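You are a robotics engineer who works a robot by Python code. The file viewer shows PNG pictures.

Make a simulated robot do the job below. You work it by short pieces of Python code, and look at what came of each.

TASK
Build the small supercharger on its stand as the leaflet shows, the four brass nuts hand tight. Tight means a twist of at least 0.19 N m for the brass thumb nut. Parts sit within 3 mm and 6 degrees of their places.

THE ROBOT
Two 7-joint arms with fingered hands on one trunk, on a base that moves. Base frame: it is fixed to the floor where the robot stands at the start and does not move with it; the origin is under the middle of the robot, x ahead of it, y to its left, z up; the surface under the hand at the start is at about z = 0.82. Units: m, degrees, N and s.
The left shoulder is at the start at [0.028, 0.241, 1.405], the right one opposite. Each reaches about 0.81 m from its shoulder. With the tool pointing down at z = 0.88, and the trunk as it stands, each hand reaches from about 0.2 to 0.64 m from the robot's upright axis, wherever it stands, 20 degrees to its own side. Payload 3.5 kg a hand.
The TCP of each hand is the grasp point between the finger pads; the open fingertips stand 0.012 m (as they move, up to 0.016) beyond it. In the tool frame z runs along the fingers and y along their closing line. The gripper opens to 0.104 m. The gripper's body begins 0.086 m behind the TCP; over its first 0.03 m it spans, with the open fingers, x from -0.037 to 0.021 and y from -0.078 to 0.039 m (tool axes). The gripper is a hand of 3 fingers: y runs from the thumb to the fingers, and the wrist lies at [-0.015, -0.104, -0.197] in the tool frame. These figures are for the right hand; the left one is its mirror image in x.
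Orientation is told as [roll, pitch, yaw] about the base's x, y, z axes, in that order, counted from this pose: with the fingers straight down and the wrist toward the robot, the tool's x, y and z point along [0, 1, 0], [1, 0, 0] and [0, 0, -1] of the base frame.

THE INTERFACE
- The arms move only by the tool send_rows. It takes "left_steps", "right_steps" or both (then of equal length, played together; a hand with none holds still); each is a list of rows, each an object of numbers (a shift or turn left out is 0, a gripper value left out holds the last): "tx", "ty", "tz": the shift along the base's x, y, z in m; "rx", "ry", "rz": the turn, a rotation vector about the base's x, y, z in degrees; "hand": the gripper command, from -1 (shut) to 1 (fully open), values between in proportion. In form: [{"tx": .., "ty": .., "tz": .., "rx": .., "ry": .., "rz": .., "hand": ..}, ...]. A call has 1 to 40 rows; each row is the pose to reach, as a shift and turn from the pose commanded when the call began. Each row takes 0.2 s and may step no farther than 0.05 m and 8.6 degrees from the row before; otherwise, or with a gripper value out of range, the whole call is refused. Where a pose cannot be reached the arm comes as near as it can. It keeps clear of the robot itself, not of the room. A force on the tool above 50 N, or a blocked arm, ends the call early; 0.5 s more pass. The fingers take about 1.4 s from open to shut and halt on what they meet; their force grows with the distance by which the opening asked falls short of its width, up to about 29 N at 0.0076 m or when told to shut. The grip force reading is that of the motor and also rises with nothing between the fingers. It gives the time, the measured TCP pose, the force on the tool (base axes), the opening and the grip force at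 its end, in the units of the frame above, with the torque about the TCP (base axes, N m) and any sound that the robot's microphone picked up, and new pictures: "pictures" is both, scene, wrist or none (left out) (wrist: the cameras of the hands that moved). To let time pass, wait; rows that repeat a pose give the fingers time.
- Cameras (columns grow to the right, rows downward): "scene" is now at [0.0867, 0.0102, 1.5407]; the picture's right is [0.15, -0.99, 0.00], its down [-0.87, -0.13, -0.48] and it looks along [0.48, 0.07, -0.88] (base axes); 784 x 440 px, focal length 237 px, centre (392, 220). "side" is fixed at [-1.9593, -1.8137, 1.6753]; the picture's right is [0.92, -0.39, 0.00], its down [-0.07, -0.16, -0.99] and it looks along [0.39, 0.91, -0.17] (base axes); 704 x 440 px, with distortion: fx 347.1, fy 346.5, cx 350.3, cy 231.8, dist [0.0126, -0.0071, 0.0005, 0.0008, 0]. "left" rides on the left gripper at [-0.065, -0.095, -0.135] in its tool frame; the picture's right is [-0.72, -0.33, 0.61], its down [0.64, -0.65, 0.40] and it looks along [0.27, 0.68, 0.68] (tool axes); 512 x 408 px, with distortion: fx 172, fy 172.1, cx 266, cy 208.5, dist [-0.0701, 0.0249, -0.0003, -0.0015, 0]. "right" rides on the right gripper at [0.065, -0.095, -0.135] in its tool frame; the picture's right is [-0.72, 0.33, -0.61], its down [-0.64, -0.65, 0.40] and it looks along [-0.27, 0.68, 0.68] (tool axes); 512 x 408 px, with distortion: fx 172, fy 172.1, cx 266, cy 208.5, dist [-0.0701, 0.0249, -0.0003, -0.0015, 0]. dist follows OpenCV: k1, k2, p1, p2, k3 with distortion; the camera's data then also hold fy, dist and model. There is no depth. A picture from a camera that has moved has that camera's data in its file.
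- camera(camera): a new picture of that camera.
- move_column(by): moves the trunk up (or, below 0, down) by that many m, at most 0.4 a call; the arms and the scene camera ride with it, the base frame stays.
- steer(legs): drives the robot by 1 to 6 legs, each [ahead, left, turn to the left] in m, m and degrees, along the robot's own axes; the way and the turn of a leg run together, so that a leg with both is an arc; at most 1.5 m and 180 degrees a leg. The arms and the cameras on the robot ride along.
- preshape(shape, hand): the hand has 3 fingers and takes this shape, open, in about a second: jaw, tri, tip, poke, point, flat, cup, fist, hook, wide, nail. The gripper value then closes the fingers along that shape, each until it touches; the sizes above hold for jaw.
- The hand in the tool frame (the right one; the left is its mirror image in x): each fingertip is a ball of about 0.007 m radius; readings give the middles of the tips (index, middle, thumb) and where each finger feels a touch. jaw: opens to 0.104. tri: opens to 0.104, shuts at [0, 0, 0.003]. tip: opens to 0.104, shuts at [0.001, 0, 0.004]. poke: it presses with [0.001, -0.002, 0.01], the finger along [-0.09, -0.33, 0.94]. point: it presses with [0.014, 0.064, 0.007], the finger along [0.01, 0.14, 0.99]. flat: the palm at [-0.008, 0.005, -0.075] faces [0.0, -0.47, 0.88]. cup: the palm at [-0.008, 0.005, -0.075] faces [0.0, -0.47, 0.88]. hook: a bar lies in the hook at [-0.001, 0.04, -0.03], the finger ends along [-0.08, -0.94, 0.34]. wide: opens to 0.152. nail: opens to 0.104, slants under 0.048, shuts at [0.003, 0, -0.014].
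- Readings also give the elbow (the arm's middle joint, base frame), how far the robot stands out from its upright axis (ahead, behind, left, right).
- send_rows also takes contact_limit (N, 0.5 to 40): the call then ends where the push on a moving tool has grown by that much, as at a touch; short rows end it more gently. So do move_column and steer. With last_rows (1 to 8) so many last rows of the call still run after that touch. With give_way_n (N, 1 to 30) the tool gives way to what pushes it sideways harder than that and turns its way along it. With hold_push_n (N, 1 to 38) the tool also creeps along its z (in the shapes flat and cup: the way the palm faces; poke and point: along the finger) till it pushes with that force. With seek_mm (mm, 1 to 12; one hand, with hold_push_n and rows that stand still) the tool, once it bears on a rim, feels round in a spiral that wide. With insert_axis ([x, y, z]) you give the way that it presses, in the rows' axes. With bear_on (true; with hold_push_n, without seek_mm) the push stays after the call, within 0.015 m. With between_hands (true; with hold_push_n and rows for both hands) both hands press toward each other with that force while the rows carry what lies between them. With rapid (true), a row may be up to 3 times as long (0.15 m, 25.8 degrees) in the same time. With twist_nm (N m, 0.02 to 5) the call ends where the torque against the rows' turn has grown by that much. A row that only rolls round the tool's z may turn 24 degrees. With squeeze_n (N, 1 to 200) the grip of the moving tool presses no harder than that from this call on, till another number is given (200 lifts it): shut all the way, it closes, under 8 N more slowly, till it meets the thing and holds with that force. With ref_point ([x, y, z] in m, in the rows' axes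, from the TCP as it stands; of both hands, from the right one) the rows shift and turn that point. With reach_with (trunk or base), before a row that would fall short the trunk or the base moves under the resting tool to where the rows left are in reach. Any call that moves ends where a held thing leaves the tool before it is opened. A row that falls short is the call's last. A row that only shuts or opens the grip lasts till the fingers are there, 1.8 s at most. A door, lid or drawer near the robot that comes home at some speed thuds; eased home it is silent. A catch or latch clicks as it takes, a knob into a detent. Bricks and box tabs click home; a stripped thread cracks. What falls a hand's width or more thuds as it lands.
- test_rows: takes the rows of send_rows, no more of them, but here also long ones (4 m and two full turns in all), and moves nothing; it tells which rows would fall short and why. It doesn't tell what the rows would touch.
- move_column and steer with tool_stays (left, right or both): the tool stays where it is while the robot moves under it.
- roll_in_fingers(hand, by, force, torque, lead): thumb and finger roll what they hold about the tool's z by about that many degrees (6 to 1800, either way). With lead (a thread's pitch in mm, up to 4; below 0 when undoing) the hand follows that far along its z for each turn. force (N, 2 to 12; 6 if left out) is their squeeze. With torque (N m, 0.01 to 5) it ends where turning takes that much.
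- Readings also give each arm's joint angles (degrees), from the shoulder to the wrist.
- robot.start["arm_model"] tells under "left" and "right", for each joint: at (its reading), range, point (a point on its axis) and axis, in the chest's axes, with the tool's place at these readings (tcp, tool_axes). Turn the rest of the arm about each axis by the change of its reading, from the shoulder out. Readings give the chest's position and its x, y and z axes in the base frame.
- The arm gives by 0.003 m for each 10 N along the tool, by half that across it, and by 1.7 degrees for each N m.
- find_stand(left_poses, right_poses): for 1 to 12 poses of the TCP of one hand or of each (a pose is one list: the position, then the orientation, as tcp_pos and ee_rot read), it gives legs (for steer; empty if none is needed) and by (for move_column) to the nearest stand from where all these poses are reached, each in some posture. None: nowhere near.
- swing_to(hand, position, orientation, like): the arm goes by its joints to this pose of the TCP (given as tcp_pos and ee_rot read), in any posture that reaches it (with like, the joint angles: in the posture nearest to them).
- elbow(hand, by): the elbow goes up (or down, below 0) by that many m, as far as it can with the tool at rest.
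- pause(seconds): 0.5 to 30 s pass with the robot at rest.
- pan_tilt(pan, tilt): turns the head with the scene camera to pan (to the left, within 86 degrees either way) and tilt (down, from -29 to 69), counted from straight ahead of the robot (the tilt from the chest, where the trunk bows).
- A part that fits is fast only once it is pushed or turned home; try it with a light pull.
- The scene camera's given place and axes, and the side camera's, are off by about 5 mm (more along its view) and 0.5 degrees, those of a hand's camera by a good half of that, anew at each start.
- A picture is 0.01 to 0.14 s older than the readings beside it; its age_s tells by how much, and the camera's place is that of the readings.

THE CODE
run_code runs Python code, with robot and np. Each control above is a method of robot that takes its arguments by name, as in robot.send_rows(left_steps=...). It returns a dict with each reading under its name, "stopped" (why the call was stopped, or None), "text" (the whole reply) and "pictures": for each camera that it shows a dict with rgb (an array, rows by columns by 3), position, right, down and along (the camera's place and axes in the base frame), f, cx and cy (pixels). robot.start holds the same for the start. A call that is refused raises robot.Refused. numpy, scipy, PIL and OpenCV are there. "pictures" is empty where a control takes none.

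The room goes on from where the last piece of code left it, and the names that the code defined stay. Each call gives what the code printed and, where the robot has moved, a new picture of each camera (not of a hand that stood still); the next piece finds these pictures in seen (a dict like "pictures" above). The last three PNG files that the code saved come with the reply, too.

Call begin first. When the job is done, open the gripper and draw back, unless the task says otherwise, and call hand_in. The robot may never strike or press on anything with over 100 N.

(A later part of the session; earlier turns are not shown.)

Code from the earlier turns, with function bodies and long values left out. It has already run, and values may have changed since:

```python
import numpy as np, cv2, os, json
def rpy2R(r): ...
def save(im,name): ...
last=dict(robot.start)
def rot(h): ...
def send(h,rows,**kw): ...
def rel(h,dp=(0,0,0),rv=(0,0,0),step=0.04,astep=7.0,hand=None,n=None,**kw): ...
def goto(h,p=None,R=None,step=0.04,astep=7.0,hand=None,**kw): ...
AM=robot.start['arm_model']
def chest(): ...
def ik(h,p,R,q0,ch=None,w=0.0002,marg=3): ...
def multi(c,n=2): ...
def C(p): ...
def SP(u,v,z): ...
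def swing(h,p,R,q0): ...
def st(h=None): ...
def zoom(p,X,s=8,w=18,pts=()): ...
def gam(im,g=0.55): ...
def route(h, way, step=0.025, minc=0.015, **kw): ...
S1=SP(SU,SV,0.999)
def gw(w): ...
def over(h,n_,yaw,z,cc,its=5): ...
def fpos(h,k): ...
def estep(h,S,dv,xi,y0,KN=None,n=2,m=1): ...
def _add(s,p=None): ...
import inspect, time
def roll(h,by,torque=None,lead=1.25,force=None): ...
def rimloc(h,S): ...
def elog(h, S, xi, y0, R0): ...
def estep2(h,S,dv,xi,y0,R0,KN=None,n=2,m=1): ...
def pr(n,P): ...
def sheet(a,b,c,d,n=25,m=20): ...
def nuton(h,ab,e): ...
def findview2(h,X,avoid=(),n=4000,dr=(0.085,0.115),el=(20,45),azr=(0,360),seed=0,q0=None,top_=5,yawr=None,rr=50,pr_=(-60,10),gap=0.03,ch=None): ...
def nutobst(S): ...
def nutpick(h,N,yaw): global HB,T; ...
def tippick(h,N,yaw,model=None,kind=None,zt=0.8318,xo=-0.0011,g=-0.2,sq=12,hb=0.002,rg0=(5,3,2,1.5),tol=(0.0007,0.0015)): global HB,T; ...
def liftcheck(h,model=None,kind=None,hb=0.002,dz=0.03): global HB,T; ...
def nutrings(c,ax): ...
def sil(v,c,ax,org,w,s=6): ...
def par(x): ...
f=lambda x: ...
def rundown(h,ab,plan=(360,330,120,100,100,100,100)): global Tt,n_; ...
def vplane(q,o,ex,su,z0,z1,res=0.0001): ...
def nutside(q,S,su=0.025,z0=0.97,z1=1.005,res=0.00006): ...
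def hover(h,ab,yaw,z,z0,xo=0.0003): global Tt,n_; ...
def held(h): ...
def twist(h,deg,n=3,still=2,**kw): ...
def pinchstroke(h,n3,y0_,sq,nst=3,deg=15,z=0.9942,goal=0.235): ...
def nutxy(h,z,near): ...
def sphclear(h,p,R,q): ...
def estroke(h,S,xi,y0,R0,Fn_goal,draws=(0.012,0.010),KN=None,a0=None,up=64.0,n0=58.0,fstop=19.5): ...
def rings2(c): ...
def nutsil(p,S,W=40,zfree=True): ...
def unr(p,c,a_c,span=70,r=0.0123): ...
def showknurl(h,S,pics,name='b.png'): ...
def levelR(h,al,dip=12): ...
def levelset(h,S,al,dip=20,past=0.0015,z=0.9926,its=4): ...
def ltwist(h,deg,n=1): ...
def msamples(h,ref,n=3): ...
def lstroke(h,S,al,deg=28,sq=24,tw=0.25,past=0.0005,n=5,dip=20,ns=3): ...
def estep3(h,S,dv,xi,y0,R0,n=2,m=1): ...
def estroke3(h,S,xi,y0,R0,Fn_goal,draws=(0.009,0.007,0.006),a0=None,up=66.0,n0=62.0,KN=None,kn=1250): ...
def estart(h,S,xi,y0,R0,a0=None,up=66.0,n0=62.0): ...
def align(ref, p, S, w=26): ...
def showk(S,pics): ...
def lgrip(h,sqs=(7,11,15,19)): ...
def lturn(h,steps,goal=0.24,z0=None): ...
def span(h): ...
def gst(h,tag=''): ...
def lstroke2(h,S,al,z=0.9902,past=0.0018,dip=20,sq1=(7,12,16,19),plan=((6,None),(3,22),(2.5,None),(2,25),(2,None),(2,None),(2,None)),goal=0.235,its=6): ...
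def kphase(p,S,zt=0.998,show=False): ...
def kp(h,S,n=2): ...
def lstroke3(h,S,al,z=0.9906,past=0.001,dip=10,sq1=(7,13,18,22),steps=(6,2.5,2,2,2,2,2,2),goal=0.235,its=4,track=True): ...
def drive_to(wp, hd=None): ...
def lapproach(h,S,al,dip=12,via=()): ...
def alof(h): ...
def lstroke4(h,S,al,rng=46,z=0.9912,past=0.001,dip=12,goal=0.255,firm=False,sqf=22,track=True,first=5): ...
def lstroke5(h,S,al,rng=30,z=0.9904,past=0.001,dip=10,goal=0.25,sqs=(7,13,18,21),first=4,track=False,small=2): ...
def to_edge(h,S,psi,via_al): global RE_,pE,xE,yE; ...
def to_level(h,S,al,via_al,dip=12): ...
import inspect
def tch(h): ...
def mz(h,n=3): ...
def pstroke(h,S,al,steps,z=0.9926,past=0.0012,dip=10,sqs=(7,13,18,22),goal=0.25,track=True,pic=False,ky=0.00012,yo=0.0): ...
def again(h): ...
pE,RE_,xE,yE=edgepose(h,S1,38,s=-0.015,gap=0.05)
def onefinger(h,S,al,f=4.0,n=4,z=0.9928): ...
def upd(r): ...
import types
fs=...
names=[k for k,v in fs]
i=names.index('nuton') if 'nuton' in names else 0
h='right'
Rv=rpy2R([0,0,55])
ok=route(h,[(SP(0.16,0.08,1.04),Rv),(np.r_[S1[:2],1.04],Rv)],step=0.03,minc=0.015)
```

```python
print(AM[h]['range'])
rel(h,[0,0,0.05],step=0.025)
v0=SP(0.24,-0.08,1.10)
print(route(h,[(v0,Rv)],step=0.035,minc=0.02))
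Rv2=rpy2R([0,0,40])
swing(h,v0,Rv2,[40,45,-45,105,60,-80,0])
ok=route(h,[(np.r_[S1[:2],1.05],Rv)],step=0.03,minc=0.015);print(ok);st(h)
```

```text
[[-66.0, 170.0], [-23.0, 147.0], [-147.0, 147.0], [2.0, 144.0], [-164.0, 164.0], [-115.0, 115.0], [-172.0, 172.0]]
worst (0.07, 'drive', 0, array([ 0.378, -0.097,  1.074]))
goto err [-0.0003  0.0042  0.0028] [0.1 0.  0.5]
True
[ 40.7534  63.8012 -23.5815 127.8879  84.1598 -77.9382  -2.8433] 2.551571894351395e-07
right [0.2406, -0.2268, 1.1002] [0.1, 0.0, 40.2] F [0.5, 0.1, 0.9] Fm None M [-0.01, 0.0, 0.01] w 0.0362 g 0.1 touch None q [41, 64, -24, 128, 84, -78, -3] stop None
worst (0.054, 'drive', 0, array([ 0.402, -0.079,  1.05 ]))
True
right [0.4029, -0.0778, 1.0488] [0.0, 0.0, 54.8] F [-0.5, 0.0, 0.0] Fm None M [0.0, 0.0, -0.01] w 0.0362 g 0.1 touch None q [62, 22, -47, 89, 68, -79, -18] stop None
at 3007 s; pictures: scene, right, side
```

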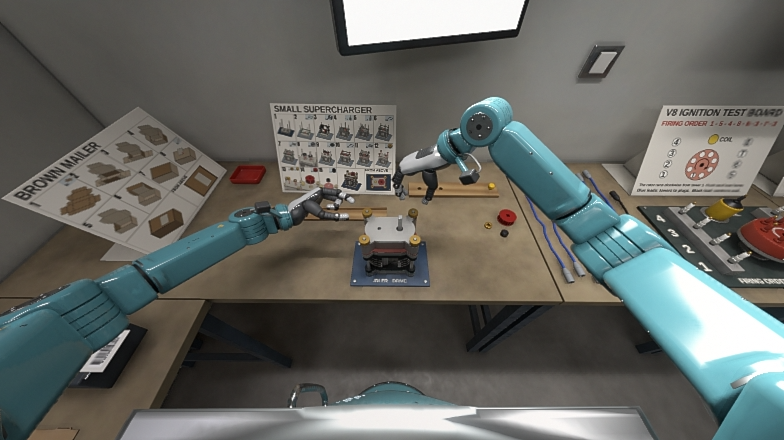

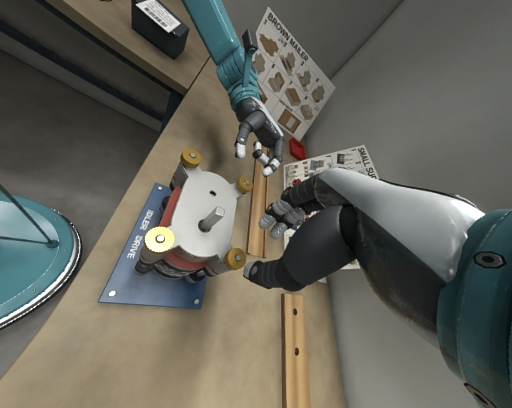

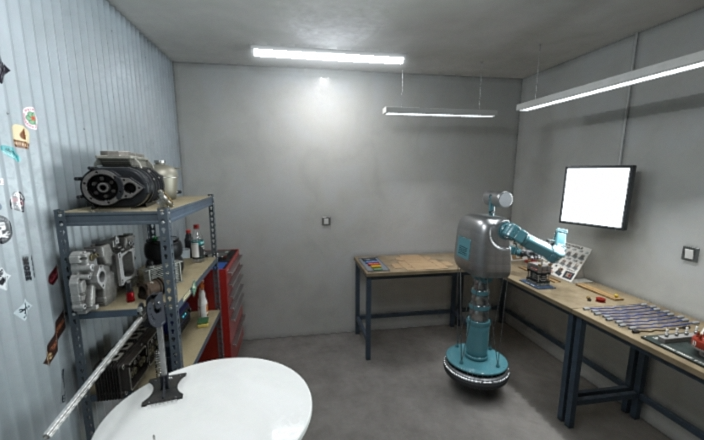

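```python
goto(h,np.r_[S1[:2],1.015],Rv,step=0.012)
n1=np.array([0.4015,-0.0786,0.998]);CC=np.array([-0.0003,0.0011])
over(h,n1,55,1.012,CC,its=3)
over(h,n1,55,0.9957,CC,its=6)
n1b,Tt=nutxy(h,0.998,n1);print(n1b)
def tst(h,tag=''):
    gst(h,tag);print('      tips',(np.array(last[h+'_fingertips'])*1000).round(1).tolist(),'yaw %.1f'%last[h+'_ee_rot'][2])
tst(h)
```

```text
goto err [ 0.0014  0.0015 -0.0024] [-0.   0.1  0.2]
over err [-0.2  0.3 -0.1]
right [0.4001, -0.0794, 1.012] [-0.1, -0.1, 55.2] F [0.1, 0.2, 0.2] Fm None M [-0.01, 0.0, 0.01] w 0.0362 g 0.0 touch None q [58, 23, -48, 89, 67, -76, -21] stop None
over err [ 0.9  1.  -0.6]
right [0.3989, -0.081, 0.9962] [-0.1, 0.0, 55.0] F [-0.3, 0.0, 0.1] Fm None M [0.01, 0.01, 0.02] w 0.0362 g 0.0 touch None q [56, 23, -49, 88, 66, -74, -22] stop None
axis in hand [-1.6  2.9 -1.7] tool z 0.9963
[ 0.4026 -0.0789  0.998 ]
 z 0.9962 F [-0.3, 0.0, 0.1] M [0.01, 0.01, 0.02] g 0.0 span 53.6 touch []
      tips [[7.5, 26.3, 3.8], [-8.9, 26.6, 3.5], [-0.5, -26.7, 3.0]] yaw 55.0
at 3013 s; pictures: scene, right, side, a.png
```

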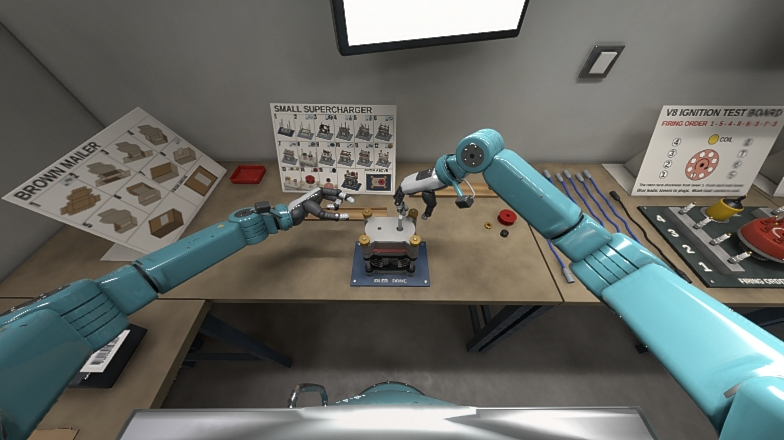

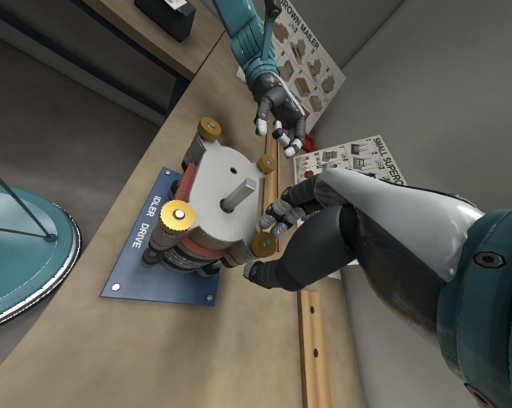

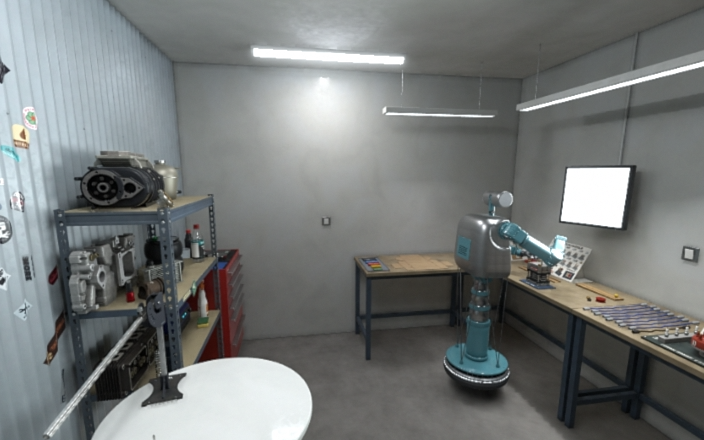

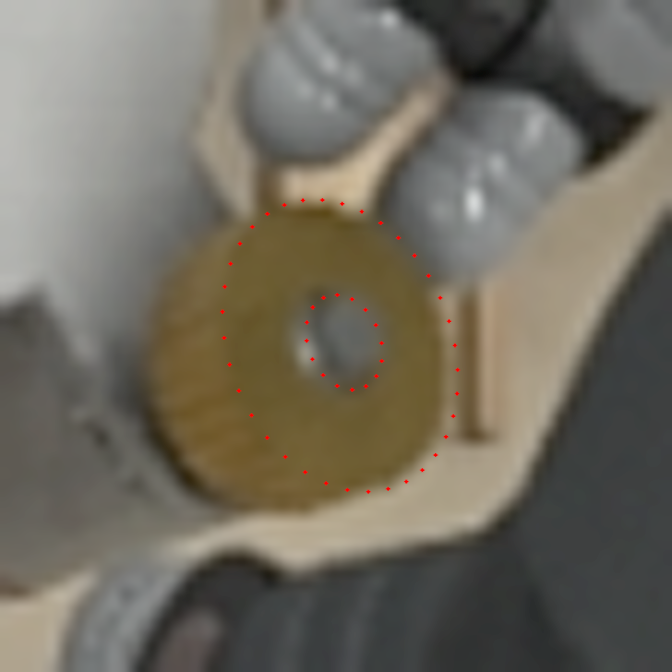

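```python
n1=np.array([0.4017,-0.0787,0.998])
over(h,n1,55,0.9955,CC,its=6)
send(h,[{'hand':gw(0.027)}]*2);tst(h,'pre')
for sq in (7,14):
    send(h,[{'hand':-1}]*2,squeeze_n=sq);tst(h,'sq %d'%sq)
    if last[h+'_width']<0.012 or np.linalg.norm(last[h+'_wrist_force'])>12: break
pc=multi(h,1);save(gam(zoom(C(pc),np.r_[n1[:2],0.993],s=10,w=40),0.7),'a.png')
send(h,[{'hand':gw(0.034)}]*2);tst(h,'open')
```

```text
over err [ 0.3 -0.  -0.4]
right [0.4005, -0.0788, 0.9959] [-0.2, 0.1, 54.8] F [0.4, 0.4, -0.4] Fm None M [-0.01, 0.03, 0.0] w 0.0362 g 0.0 touch None q [56, 23, -49, 88, 66, -74, -22] stop None
pre z 0.9960 F [0.1, -0.1, -1.3] M [-0.04, -0.01, -0.01] g 0.1 span 46.1 touch []
      tips [[9.1, 23.0, 4.0], [-9.0, 21.7, 3.8], [0.3, -22.2, 2.8]] yaw 54.8
sq 7 z 0.9957 F [-0.5, -1.2, 0.2] M [0.0, 0.02, 0.0] g 4.1 span 37.2 touch [[7.0, 10.7, 4.4], [-6.9, 11.3, 3.5], None]
      tips [[9.3, 17.8, 4.4], [-9.2, 15.9, 4.6], [-0.1, -18.2, 2.8]] yaw 54.8
sq 14 z 0.9958 F [-1.4, -2.2, 0.0] M [-0.02, 0.0, -0.02] g 13.7 span 35.1 touch [[7.0, 10.5, 4.0], [-6.4, 11.1, 4.6], None]
      tips [[8.8, 15.7, 4.3], [-9.2, 15.9, 4.6], [-0.1, -18.2, 2.8]] yaw 54.8
open z 0.9958 F [1.0, -0.1, 0.3] M [0.01, 0.03, 0.04] g 0.0 span 52.5 touch []
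      tips [[10.0, 25.2, 3.6], [-8.6, 24.6, 4.3], [-1.2, -26.1, 2.7]] yaw 54.8
at 3018 s; pictures: scene, side, a.png
```

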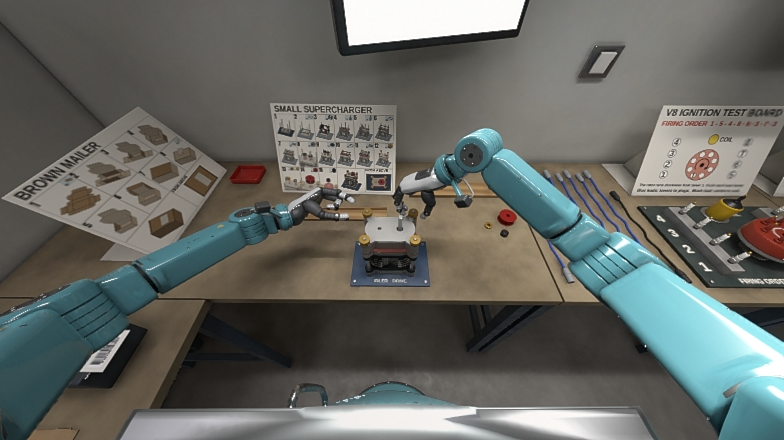

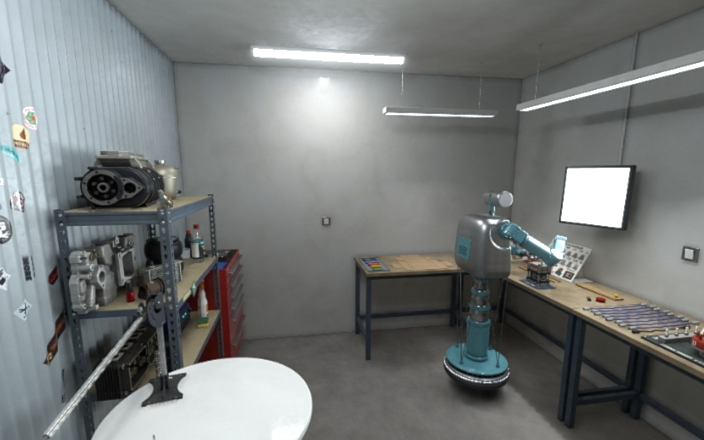

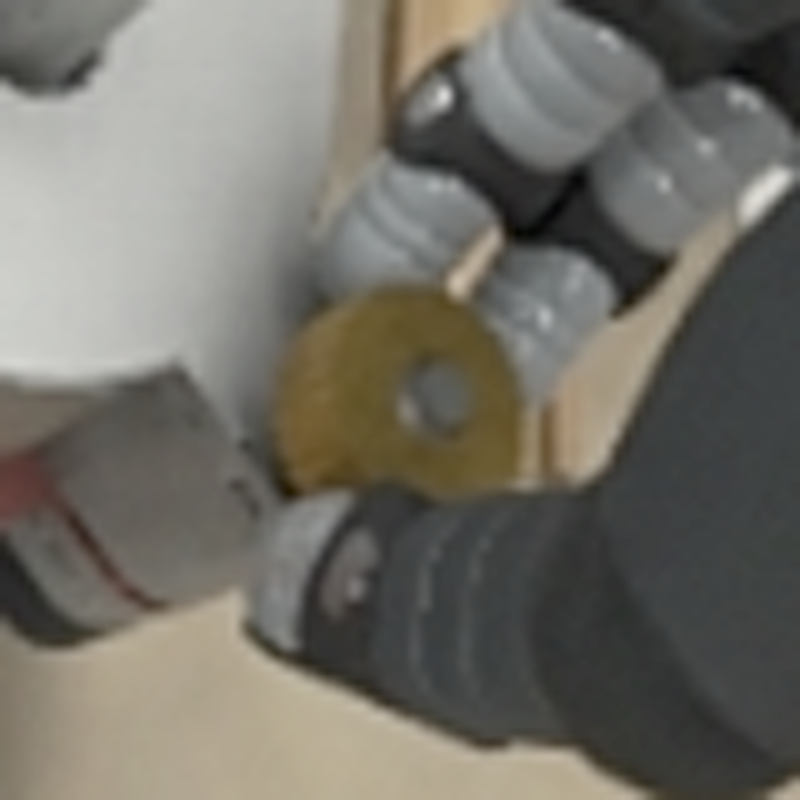

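```python
def tstroke(h,n,yaw,steps,sqs=(7,14,20,25),z=0.9955,goal=0.25,cc=None,pic=True):
    cc=np.array([-0.0003*(1 if h=='right' else -1),0.0011]) if cc is None else cc
    d=yaw-last[h+'_ee_rot'][2]
    if abs(d)>1: rel(h,rv=[0,0,d],astep=15)
    over(h,n,yaw,z,cc,its=6);ms=[];ims=[]
    send(h,[{'hand':gw(0.027)}]*2)
    bad=lambda: last[h+'_width']<0.012 or np.linalg.norm(last[h+'_wrist_force'])>14 or last['stopped']
    for sq in sqs:
        send(h,[{'hand':-1}]*2,squeeze_n=sq);tst(h,'sq %d'%sq)
        if bad(): break
    if pic: ims.append(gam(zoom(C(multi(h,1)),np.r_[n[:2],0.993],s=8,w=40),0.7))
    if not bad():
        for d in steps:
            F=np.array(last[h+'_wrist_force']);dp=np.clip(F*0.00012,-0.0006,0.0006)
            t0=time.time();s0=last['time']
            send(h,[{'rz':-float(d),'tx':float(dp[0]),'ty':float(dp[1])}],ref_point=[float(a) for a in rot(h)[:,:2]@cc])
            ms.append(last[h+'_moment'][2]);tst(h,'Mz %.3f r %.0f'%(ms[-1],(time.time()-t0)/(last['time']-s0)))
            if bad() or (len(ms)>2 and np.mean(ms[-3:])>goal) or ms[-1]>goal+0.1: break
    if pic: ims.append(gam(zoom(C(multi(h,1)),np.r_[n[:2],0.993],s=8,w=40),0.7));save(np.hstack(ims),'a.png')
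    send(h,[{'hand':gw(0.034)}]*2);print(np.round(ms,3),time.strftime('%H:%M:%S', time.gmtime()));return ms
ms=tstroke(h,n1,55,[6,6,6,6,6,6,6,6])
```

```text
over err [ 0.7 -0.2 -0.9]
right [0.3998, -0.079, 0.9969] [-0.1, 0.1, 54.8] F [0.4, 0.0, 0.0] Fm None M [-0.01, 0.0, 0.03] w 0.0347 g 0.0 touch None q [56, 23, -49, 88, 66, -74, -21] stop None
sq 7 z 0.9970 F [0.3, -0.6, 1.1] M [0.02, 0.01, 0.01] g 6.8 span 35.0 touch [[7.1, 11.9, 4.8], [-6.3, 11.4, 3.7], [1.0, -10.9, 3.1]]
      tips [[7.9, 17.4, 3.9], [-9.2, 17.2, 4.4], [0.7, -16.8, 3.3]] yaw 54.8
sq 14 z 0.9969 F [0.1, -1.0, 0.2] M [0.02, -0.05, 0.0] g 14.1 span 33.5 touch [[7.6, 12.0, 4.4], [-6.8, 11.9, 4.5], [0.7, -9.7, 2.5]]
      tips [[9.0, 15.6, 3.9], [-9.3, 16.1, 3.2], [0.7, -16.8, 3.3]] yaw 54.8
sq 20 z 0.9971 F [0.4, -1.0, 0.8] M [0.02, 0.0, 0.08] g 20.2 span 34.2 touch [[6.7, 12.4, 3.8], [-6.9, 11.3, 3.7], None]
      tips [[7.9, 15.9, 3.9], [-8.9, 15.0, 4.3], [-1.0, -17.1, 3.0]] yaw 54.9
sq 25 z 0.9957 F [1.0, -0.3, 0.2] M [-0.01, -0.01, 0.03] g 25.3 span 33.2 touch [[8.7, 11.2, 4.2], [-8.4, 11.6, 2.6], None]
      tips [[9.2, 15.5, 4.3], [-8.7, 15.5, 4.2], [-3.6, -15.1, 2.1]] yaw 54.7
Mz 0.080 r 13 z 0.9966 F [0.3, -2.8, 1.2] M [0.01, -0.01, 0.08] g 25.0 span 34.7 touch [[7.6, 10.7, 3.1], [-8.0, 10.9, 2.9], None]
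      tips [[9.8, 15.3, 3.1], [-8.7, 15.5, 4.2], [-6.8, -15.2, 1.8]] yaw 49.4
Mz 0.120 r 13 z 0.9951 F [-0.7, -1.1, 0.4] M [0.04, 0.0, 0.12] g 24.6 span 34.1 touch [[7.6, 10.3, 3.5], [-8.3, 11.1, 2.4], None]
      tips [[8.9, 14.2, 2.8], [-8.7, 15.5, 4.2], [-7.6, -15.6, 2.0]] yaw 43.1
Mz 0.100 r 12 z 0.9957 F [2.3, -0.7, 1.0] M [0.04, -0.06, 0.1] g 25.3 span 32.8 touch [[7.4, 11.3, 3.6], [-6.0, 11.7, 3.2], None]
      tips [[9.7, 14.7, 3.4], [-10.1, 13.6, 3.2], [-8.0, -12.8, 1.1]] yaw 37.2
Mz 0.110 r 12 z 0.9955 F [2.4, -2.3, -0.3] M [0.09, -0.05, 0.11] g 24.7 span 33.8 touch [[7.5, 11.5, 2.9], [-7.5, 11.1, 3.1], None]
      tips [[9.7, 14.7, 3.4], [-10.1, 13.6, 3.2], [-10.2, -12.5, 1.0]] yaw 31.0
Mz 0.120 r 11 z 0.9956 F [0.5, -2.2, -0.8] M [0.06, -0.05, 0.12] g 24.7 span 33.3 touch [[7.4, 12.7, 2.8], [-6.5, 10.0, 3.5], None]
      tips [[9.7, 13.6, 4.0], [-10.2, 12.7, 2.6], [-12.5, -10.8, -0.4]] yaw 25.3
Mz 0.210 r 11 z 0.9957 F [0.4, 0.5, 0.3] M [0.09, -0.05, 0.21] g 24.8 span 32.4 touch [[7.5, 12.6, 2.9], [-6.9, 10.4, 2.7], None]
      tips [[9.7, 13.6, 4.0], [-10.2, 12.7, 2.6], [-12.5, -9.8, 0.8]] yaw 19.3
Mz -0.010 r 11 z 0.9948 F [0.8, -7.6, -0.6] M [0.08, -0.09, -0.01] g 25.0 span 31.1 touch [[9.0, 11.0, 3.7], [-4.5, 4.9, -0.1], None]
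      tips [[10.3, 15.1, 3.7], [-9.4, 7.3, 0.4], [-9.3, -8.7, -0.7]] yaw 12.8
Mz 0.010 r 11 z 0.9955 F [4.4, -7.0, 0.3] M [0.06, -0.06, 0.01] g 25.3 span 29.9 touch [[7.5, 11.1, 4.3], [-3.4, 4.9, 1.4], None]
      tips [[9.7, 13.8, 4.5], [-7.3, 5.6, 1.7], [-9.3, -8.7, -0.7]] yaw 6.6
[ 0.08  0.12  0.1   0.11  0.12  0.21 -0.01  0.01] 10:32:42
at 3034 s; pictures: scene, right, side, a.png
```

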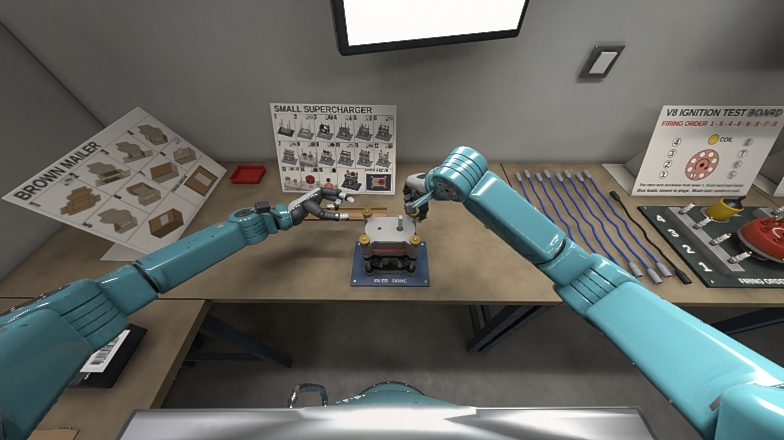

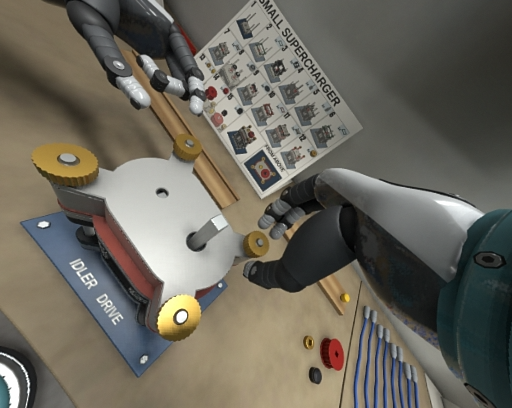

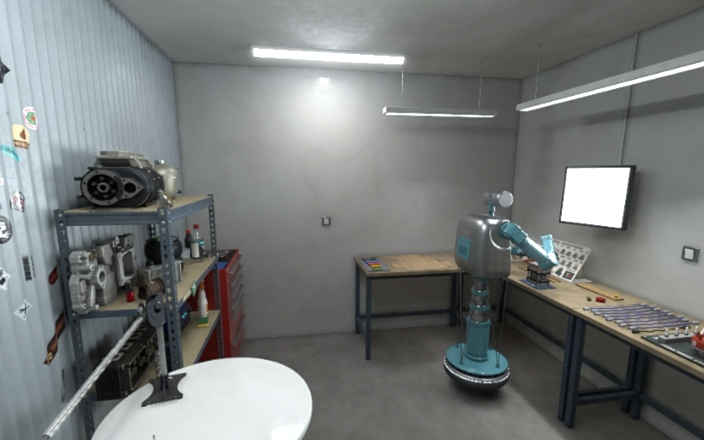

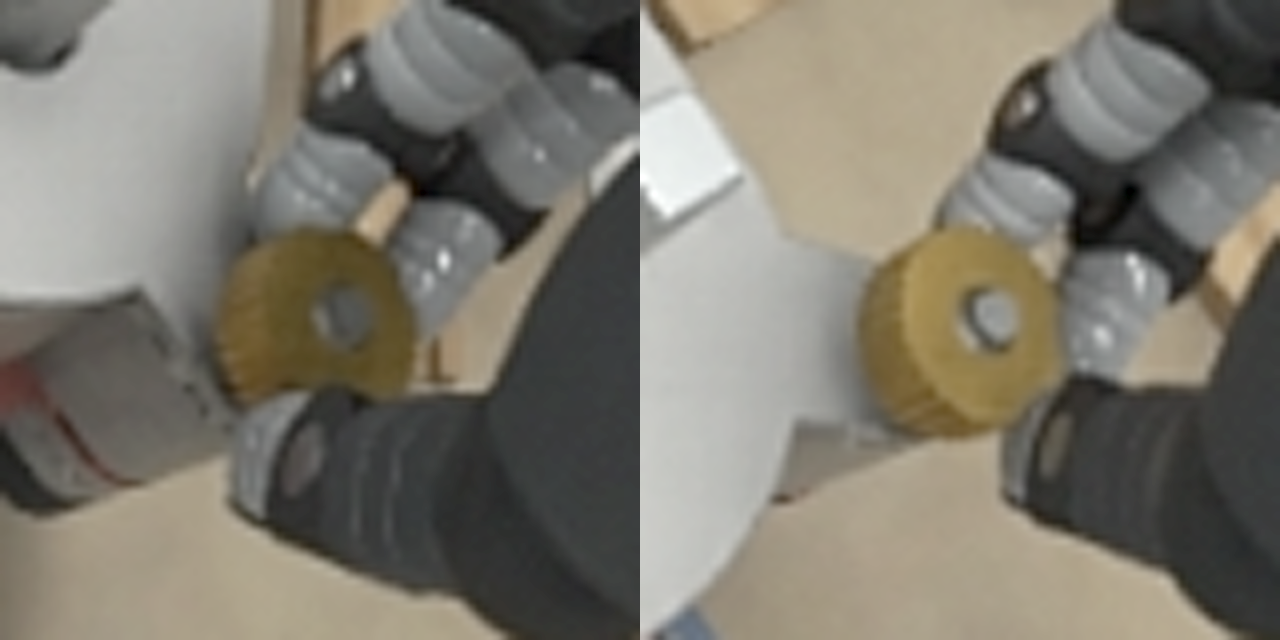

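```python
send(h,[{'hand':gw(0.042)}]*2)
for yw in (7,20,35,55):
    d=yw-last[h+'_ee_rot'][2]
    rel(h,rv=[0,0,d],astep=15);over(h,n1,yw,0.9957,CC,its=3)
    print(yw,[kp(h,n1,3) for i in range(2)])
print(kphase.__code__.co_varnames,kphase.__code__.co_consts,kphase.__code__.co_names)
```

```text
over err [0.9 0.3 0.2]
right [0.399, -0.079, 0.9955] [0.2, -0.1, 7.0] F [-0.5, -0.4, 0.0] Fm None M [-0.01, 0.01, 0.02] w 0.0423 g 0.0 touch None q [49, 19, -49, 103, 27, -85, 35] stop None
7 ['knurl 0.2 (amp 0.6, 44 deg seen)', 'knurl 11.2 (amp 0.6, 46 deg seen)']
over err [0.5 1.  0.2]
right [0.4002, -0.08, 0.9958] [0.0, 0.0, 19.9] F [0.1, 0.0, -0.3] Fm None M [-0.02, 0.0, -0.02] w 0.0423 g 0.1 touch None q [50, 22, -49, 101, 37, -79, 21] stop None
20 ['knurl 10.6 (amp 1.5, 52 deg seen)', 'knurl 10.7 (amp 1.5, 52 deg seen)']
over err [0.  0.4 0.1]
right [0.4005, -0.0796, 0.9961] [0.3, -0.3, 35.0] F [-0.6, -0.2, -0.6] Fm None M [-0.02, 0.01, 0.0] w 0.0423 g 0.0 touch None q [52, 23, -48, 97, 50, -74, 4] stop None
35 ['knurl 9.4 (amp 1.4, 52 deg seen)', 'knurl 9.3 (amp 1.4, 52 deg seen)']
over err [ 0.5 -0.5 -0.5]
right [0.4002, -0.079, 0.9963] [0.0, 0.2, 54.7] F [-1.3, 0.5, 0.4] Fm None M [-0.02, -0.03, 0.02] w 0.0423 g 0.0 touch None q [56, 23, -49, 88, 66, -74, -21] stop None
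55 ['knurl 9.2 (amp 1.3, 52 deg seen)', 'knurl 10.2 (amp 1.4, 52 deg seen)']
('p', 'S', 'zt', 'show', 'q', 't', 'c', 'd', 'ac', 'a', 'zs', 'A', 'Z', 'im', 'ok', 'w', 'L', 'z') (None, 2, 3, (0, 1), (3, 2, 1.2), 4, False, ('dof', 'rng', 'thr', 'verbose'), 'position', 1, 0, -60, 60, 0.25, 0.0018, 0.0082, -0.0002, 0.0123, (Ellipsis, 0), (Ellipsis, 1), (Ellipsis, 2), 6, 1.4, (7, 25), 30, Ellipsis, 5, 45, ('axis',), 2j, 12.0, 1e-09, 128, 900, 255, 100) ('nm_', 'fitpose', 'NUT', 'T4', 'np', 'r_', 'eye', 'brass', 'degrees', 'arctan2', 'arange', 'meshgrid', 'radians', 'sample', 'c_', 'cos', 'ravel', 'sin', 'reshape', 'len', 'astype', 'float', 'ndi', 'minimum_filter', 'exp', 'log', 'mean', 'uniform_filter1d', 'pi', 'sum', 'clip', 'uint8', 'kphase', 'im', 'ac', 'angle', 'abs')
at 3041 s; pictures: scene, right, side
```

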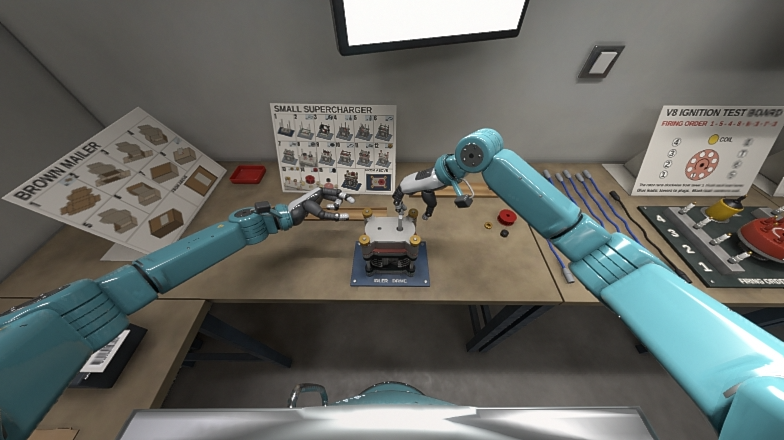

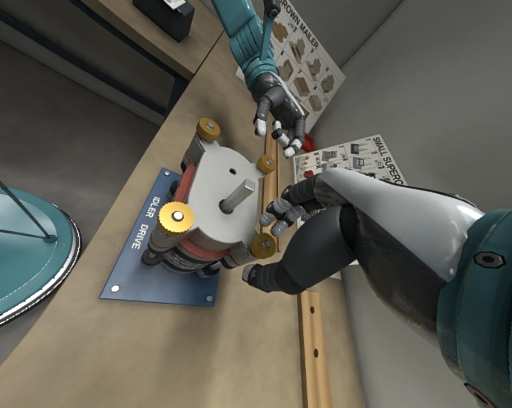

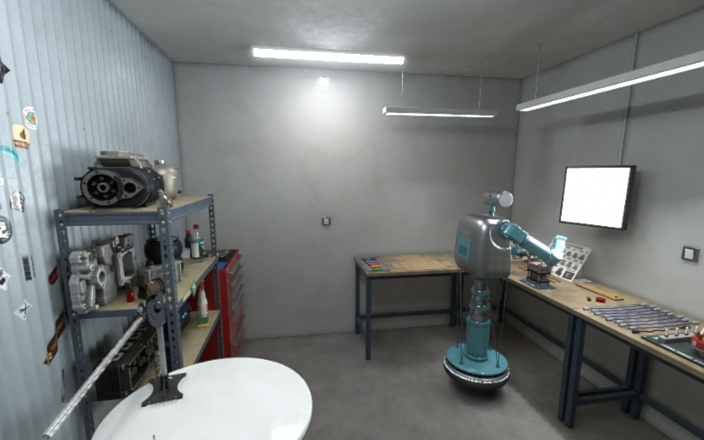

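```python
def tstroke(h,n,yaw,steps,sqs=(7,14,20,25),z=0.9955,goal=0.25,cc=None,pic=True,track=True):
    cc=np.array([-0.0003*(1 if h=='right' else -1),0.0011]) if cc is None else cc
    d=yaw-last[h+'_ee_rot'][2]
    if abs(d)>1: rel(h,rv=[0,0,d],astep=15)
    over(h,n,yaw,z,cc,its=6);ms=[];ims=[];k0=kp(h,n,3)
    send(h,[{'hand':gw(0.027)}]*2)
    bad=lambda: last[h+'_width']<0.012 or np.linalg.norm(last[h+'_wrist_force'])>14 or last['stopped'] or abs(last[h+'_fingertips'][2][0])>0.0105
    for sq in sqs:
        send(h,[{'hand':-1}]*2,squeeze_n=sq);tst(h,'sq %d'%sq)
        if bad(): break
    if pic: ims.append(gam(zoom(C(multi(h,1)),np.r_[n[:2],0.993],s=8,w=40),0.7))
    if not bad():
        for d in steps:
            F=np.array(last[h+'_wrist_force']);dp=np.clip(F*0.00012,-0.0006,0.0006)
            t0=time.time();s0=last['time']
            send(h,[{'rz':-float(d),'tx':float(dp[0]),'ty':float(dp[1])}],ref_point=[float(a) for a in rot(h)[:,:2]@cc])
            ms.append(last[h+'_moment'][2]);tst(h,'Mz %.3f r %.0f %s'%(ms[-1],(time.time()-t0)/(last['time']-s0),kp(h,n) if track else ''))
            if bad() or (len(ms)>2 and np.mean(ms[-3:])>goal) or ms[-1]>goal+0.1: break
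    if pic: ims.append(gam(zoom(C(multi(h,1)),np.r_[n[:2],0.993],s=8,w=40),0.7));save(np.hstack(ims),'a.png')
    send(h,[{'hand':gw(0.036)}]*2);print(k0,'->',kp(h,n,3));print(np.round(ms,3),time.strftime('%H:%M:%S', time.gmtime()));return ms
ms=tstroke(h,n1,55,[5,4,4,4,4,4,4],sqs=(7,14,18),z=0.9965,cc=np.array([-0.0010,0.0011]))
```

```text
over err [-0.1 -0.1  0.3]
right [0.4002, -0.079, 0.9963] [0.0, 0.2, 54.7] F [-1.3, 0.5, 0.4] Fm None M [-0.02, -0.03, 0.02] w 0.0423 g 0.0 touch None q [56, 23, -49, 88, 66, -74, -21] stop None
sq 7 z 0.9964 F [-0.1, -0.3, 0.4] M [-0.02, 0.02, -0.02] g 6.0 span 35.2 touch [[6.8, 10.7, 3.7], [-5.1, 11.8, 3.1], None]
      tips [[8.9, 16.2, 4.0], [-9.0, 17.2, 3.6], [-0.1, -17.8, 2.6]] yaw 54.6
sq 14 z 0.9964 F [-0.1, -1.5, -0.7] M [0.0, -0.01, 0.01] g 13.7 span 34.4 touch [[7.5, 10.7, 4.2], [-7.7, 12.2, 4.3], [-0.2, -10.5, 3.7]]
      tips [[8.9, 16.2, 4.0], [-9.4, 16.5, 4.0], [-0.1, -17.0, 4.0]] yaw 54.6
sq 18 z 0.9962 F [-0.5, -0.2, -0.2] M [-0.01, -0.02, 0.0] g 17.9 span 33.5 touch [[8.5, 11.1, 4.0], [-6.6, 11.2, 2.7], None]
      tips [[10.3, 14.8, 4.4], [-9.0, 16.6, 2.7], [-0.1, -17.0, 4.0]] yaw 54.6
Mz 0.060 r 10 knurl 1.8 (amp 0.9, 39 deg seen) z 0.9961 F [-1.4, 0.5, 0.3] M [0.01, 0.01, 0.06] g 18.0 span 33.9 touch [[7.4, 10.5, 4.1], [-6.7, 12.5, 2.6], None]
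      tips [[8.7, 15.2, 4.1], [-9.0, 16.6, 2.7], [-2.0, -16.9, 3.1]] yaw 49.8
Mz -0.020 r 10 knurl 1.1 (amp 2.2, 13 deg seen) z 0.9960 F [-2.9, 3.7, 0.9] M [-0.06, 0.02, -0.02] g 17.8 span 29.7 touch [[5.5, 10.7, 4.0], [-8.7, 12.3, 3.9], None]
      tips [[7.9, 14.9, 4.3], [-8.4, 16.6, 4.1], [2.8, -14.2, 1.7]] yaw 45.8
Mz 0.050 r 9 knurl 2.2 (amp 2.5, 15 deg seen) z 0.9955 F [-3.9, 2.4, 1.5] M [0.02, 0.01, 0.05] g 18.4 span 29.7 touch [[5.9, 9.3, 3.7], [-8.2, 13.7, 3.2], [4.9, -8.0, 2.0]]
      tips [[7.9, 14.9, 4.3], [-8.4, 16.6, 4.1], [2.8, -14.2, 1.7]] yaw 42.1
Mz 0.060 r 10 knurl 2.5 (amp 2.7, 17 deg seen) z 0.9950 F [-2.4, 3.0, -0.4] M [0.02, -0.02, 0.06] g 17.8 span 29.4 touch [[6.5, 10.7, 3.8], [-8.0, 13.4, 4.2], [2.4, -8.4, 1.3]]
      tips [[7.8, 13.3, 4.5], [-8.4, 16.6, 4.1], [1.6, -15.3, 2.1]] yaw 37.9
Mz 0.150 r 11 knurl 4.3 (amp 1.6, 17 deg seen) z 0.9963 F [-2.3, 4.3, -0.1] M [0.04, 0.0, 0.15] g 17.9 span 29.9 touch [[4.6, 8.5, 3.8], [-7.9, 12.7, 3.9], [1.8, -8.5, 2.5]]
      tips [[7.8, 13.3, 4.5], [-9.6, 18.7, 4.7], [1.1, -15.8, 2.2]] yaw 33.9
Mz 0.170 r 10 knurl 3.8 (amp 0.7, 19 deg seen) z 0.9962 F [-2.2, 3.1, 0.2] M [0.02, 0.02, 0.17] g 17.9 span 27.3 touch [[6.2, 9.1, 2.9], [-9.3, 14.2, 4.1], [1.0, -9.3, 2.0]]
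      tips [[8.4, 11.0, 2.9], [-9.6, 18.7, 4.7], [0.4, -15.1, 2.1]] yaw 30.1
Mz 0.230 r 10 knurl 3.0 (amp 1.4, 18 deg seen) z 0.9974 F [-2.1, 3.5, 0.7] M [0.01, -0.02, 0.23] g 18.7 span 26.6 touch [[6.5, 9.5, 3.0], [-7.7, 14.1, 4.4], [0.3, -9.1, 1.2]]
      tips [[8.4, 11.0, 2.9], [-8.0, 19.4, 3.3], [0.8, -14.5, 2.0]] yaw 26.2
knurl 8.5 (amp 1.4, 52 deg seen) -> knurl 9.8 (amp 1.3, 52 deg seen)
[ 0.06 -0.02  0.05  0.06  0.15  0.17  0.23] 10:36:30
at 3052 s; pictures: scene, right, side, a.png
```

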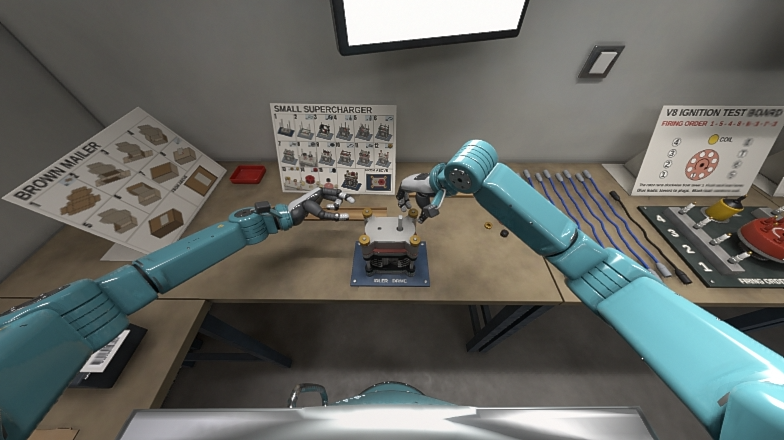

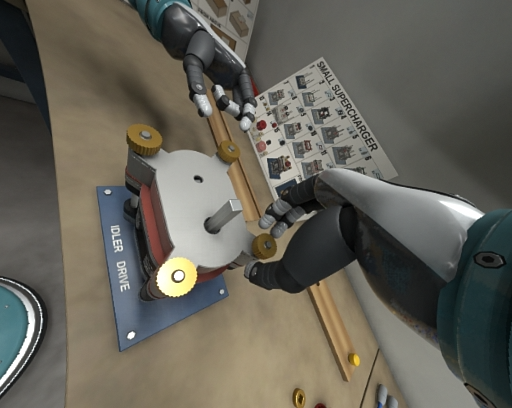

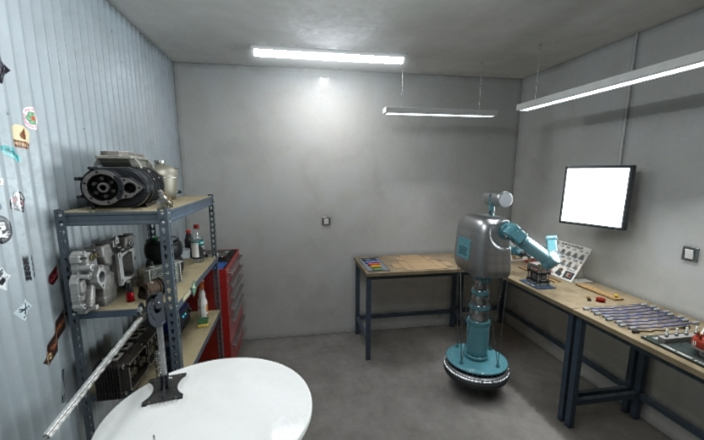

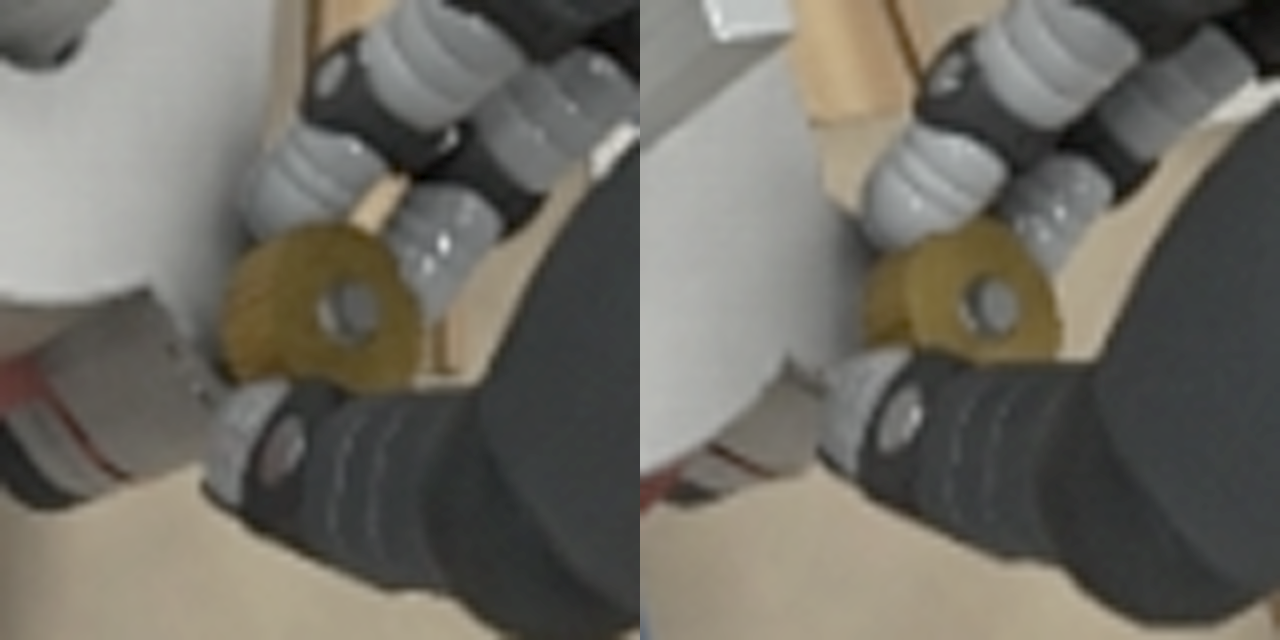

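```python
ms=tstroke(h,n1,58,[6,5,5,4,4,4,3,3,3,3,3,3],sqs=(7,14,19),z=0.9958,cc=np.array([-0.0022,0.0014]),goal=0.26)
```

```text
over err [-0.4  0.1 -0.4]
right [0.3984, -0.0795, 0.9971] [0.1, 0.2, 57.8] F [0.3, 0.1, 0.6] Fm None M [0.02, 0.04, -0.06] w 0.0386 g 0.1 touch None q [57, 23, -49, 86, 68, -75, -25] stop None
sq 7 z 0.9972 F [-1.7, -1.2, -0.3] M [0.03, 0.0, -0.03] g 6.8 span 33.2 touch [[5.8, 11.5, 3.6], [-6.9, 12.8, 3.3], [-0.2, -8.8, 3.2]]
      tips [[10.1, 15.6, 4.0], [-9.0, 17.1, 4.0], [0.2, -16.1, 2.9]] yaw 57.8
sq 14 z 0.9974 F [-0.4, -1.7, -0.3] M [0.02, 0.04, 0.02] g 14.0 span 32.6 touch [[5.5, 12.7, 4.2], [-6.0, 12.5, 3.8], None]
      tips [[10.0, 13.6, 3.9], [-8.5, 16.9, 3.9], [-0.2, -17.4, 3.2]] yaw 57.9
sq 19 z 0.9961 F [-3.6, -2.4, 0.2] M [-0.01, 0.01, 0.04] g 19.3 span 32.2 touch [[5.8, 11.8, 4.2], [-7.0, 13.2, 3.8], None]
      tips [[9.0, 13.8, 4.4], [-9.1, 17.6, 4.2], [-1.9, -16.5, 2.9]] yaw 57.9
Mz 0.090 r 8 knurl 9.9 (amp 1.0, 41 deg seen) z 0.9956 F [-2.8, -1.2, 0.5] M [-0.01, 0.01, 0.09] g 19.2 span 32.6 touch [[5.5, 12.0, 4.4], [-7.4, 12.9, 4.3], None]
      tips [[9.3, 13.2, 4.3], [-9.1, 17.6, 4.2], [-4.4, -16.4, 3.3]] yaw 51.9
Mz 0.120 r 11 knurl 10.5 (amp 0.3, 46 deg seen) z 0.9964 F [-2.7, -1.2, 0.8] M [0.01, 0.02, 0.12] g 19.4 span 32.6 touch [[5.8, 11.4, 4.3], [-7.3, 13.3, 4.4], None]
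      tips [[9.3, 13.2, 4.3], [-9.1, 17.6, 4.2], [-6.8, -15.1, 2.8]] yaw 47.3
Mz 0.140 r 11 knurl 9.9 (amp 0.5, 48 deg seen) z 0.9960 F [-3.3, -0.5, 0.0] M [0.03, 0.03, 0.14] g 19.0 span 34.1 touch [[6.2, 9.5, 4.2], [-7.7, 12.7, 4.0], [-5.3, -9.9, 1.9]]
      tips [[9.3, 13.2, 4.3], [-9.1, 17.6, 4.2], [-8.3, -15.9, 1.3]] yaw 42.2
Mz 0.130 r 12 knurl 9.5 (amp 1.1, 49 deg seen) z 0.9960 F [-2.3, -1.3, 0.0] M [0.02, 0.01, 0.13] g 18.9 span 34.8 touch [[7.2, 8.7, 3.8], [-7.3, 13.2, 3.5], [-6.7, -10.4, 2.0]]
      tips [[9.3, 13.2, 4.3], [-7.5, 17.4, 3.3], [-8.6, -16.5, 1.6]] yaw 38.2
Mz 0.120 r 12 knurl 9.9 (amp 0.5, 48 deg seen) z 0.9954 F [-2.7, 1.5, 0.2] M [0.02, 0.01, 0.12] g 19.5 span 33.6 touch [[6.0, 8.5, 3.7], [-8.0, 14.3, 4.5], [-9.2, -8.7, 1.6]]
      tips [[9.3, 11.8, 4.2], [-7.5, 17.4, 3.3], [-8.6, -16.5, 1.6]] yaw 34.3
Mz 0.100 r 11 knurl 10.9 (amp 1.7, 46 deg seen) z 0.9956 F [-3.2, 1.4, 0.1] M [-0.01, -0.03, 0.1] g 18.6 span 32.1 touch [[5.2, 8.5, 3.5], [-8.3, 13.8, 3.3], None]
      tips [[9.3, 11.8, 4.2], [-7.5, 17.4, 3.3], [-8.8, -14.5, 1.0]] yaw 30.0
Mz 0.090 r 11 knurl 6.8 (amp 0.2, 33 deg seen) z 0.9968 F [-3.7, 4.1, 1.1] M [0.0, 0.03, 0.09] g 19.3 span 29.8 touch [[4.8, 8.7, 3.3], [-8.0, 15.4, 3.8], None]
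      tips [[9.2, 11.3, 4.2], [-7.9, 19.1, 3.8], [-4.3, -15.1, 1.3]] yaw 27.3
Mz 0.090 r 9 knurl 2.3 (amp 1.1, 33 deg seen) z 0.9965 F [-6.3, 2.8, 2.5] M [-0.04, 0.0, 0.09] g 18.3 span 29.5 touch [[5.1, 7.5, 3.2], [-6.9, 15.4, 4.2], None]
      tips [[8.0, 11.6, 3.1], [-7.9, 19.1, 3.8], [-4.3, -15.1, 1.3]] yaw 24.4
Mz 0.150 r 12 knurl 3.7 (amp 1.4, 32 deg seen) z 0.9964 F [-3.3, 1.9, 1.1] M [0.01, -0.07, 0.15] g 19.0 span 27.8 touch [[4.9, 6.5, 3.3], [-8.6, 14.6, 3.3], None]
      tips [[8.0, 9.3, 3.3], [-7.9, 19.1, 3.8], [-5.5, -15.0, 2.2]] yaw 21.3
Mz 0.200 r 10 knurl 4.6 (amp 1.0, 33 deg seen) z 0.9945 F [-2.7, 2.5, 0.6] M [0.0, -0.03, 0.2] g 19.0 span 27.8 touch [[3.8, 7.1, 2.1], [-8.5, 16.3, 4.4], None]
      tips [[8.0, 9.3, 3.3], [-7.7, 20.2, 4.0], [-5.9, -14.8, 3.2]] yaw 18.1
Mz 0.200 r 13 knurl 5.5 (amp 0.7, 35 deg seen) z 0.9944 F [-2.7, 3.1, -0.3] M [0.01, -0.06, 0.2] g 19.2 span 27.8 touch [[3.7, 7.9, 3.1], [-8.4, 17.0, 4.2], None]
      tips [[8.5, 8.7, 3.0], [-7.7, 20.2, 4.0], [-6.0, -15.0, 2.7]] yaw 15.4
Mz 0.230 r 12 knurl 4.6 (amp 0.5, 37 deg seen) z 0.9965 F [0.2, 3.4, -0.4] M [0.05, -0.03, 0.23] g 19.0 span 28.1 touch [[4.2, 6.4, 2.7], [-9.4, 16.6, 4.5], None]
      tips [[8.5, 8.7, 3.0], [-8.2, 20.5, 5.3], [-8.1, -14.0, 1.8]] yaw 12.6
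knurl 9.6 (amp 1.0, 52 deg seen) -> knurl 10.8 (amp 1.1, 52 deg seen)
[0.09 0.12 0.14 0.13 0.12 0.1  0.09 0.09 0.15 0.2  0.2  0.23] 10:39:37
at 3066 s; pictures: scene, right, side, a.png
```

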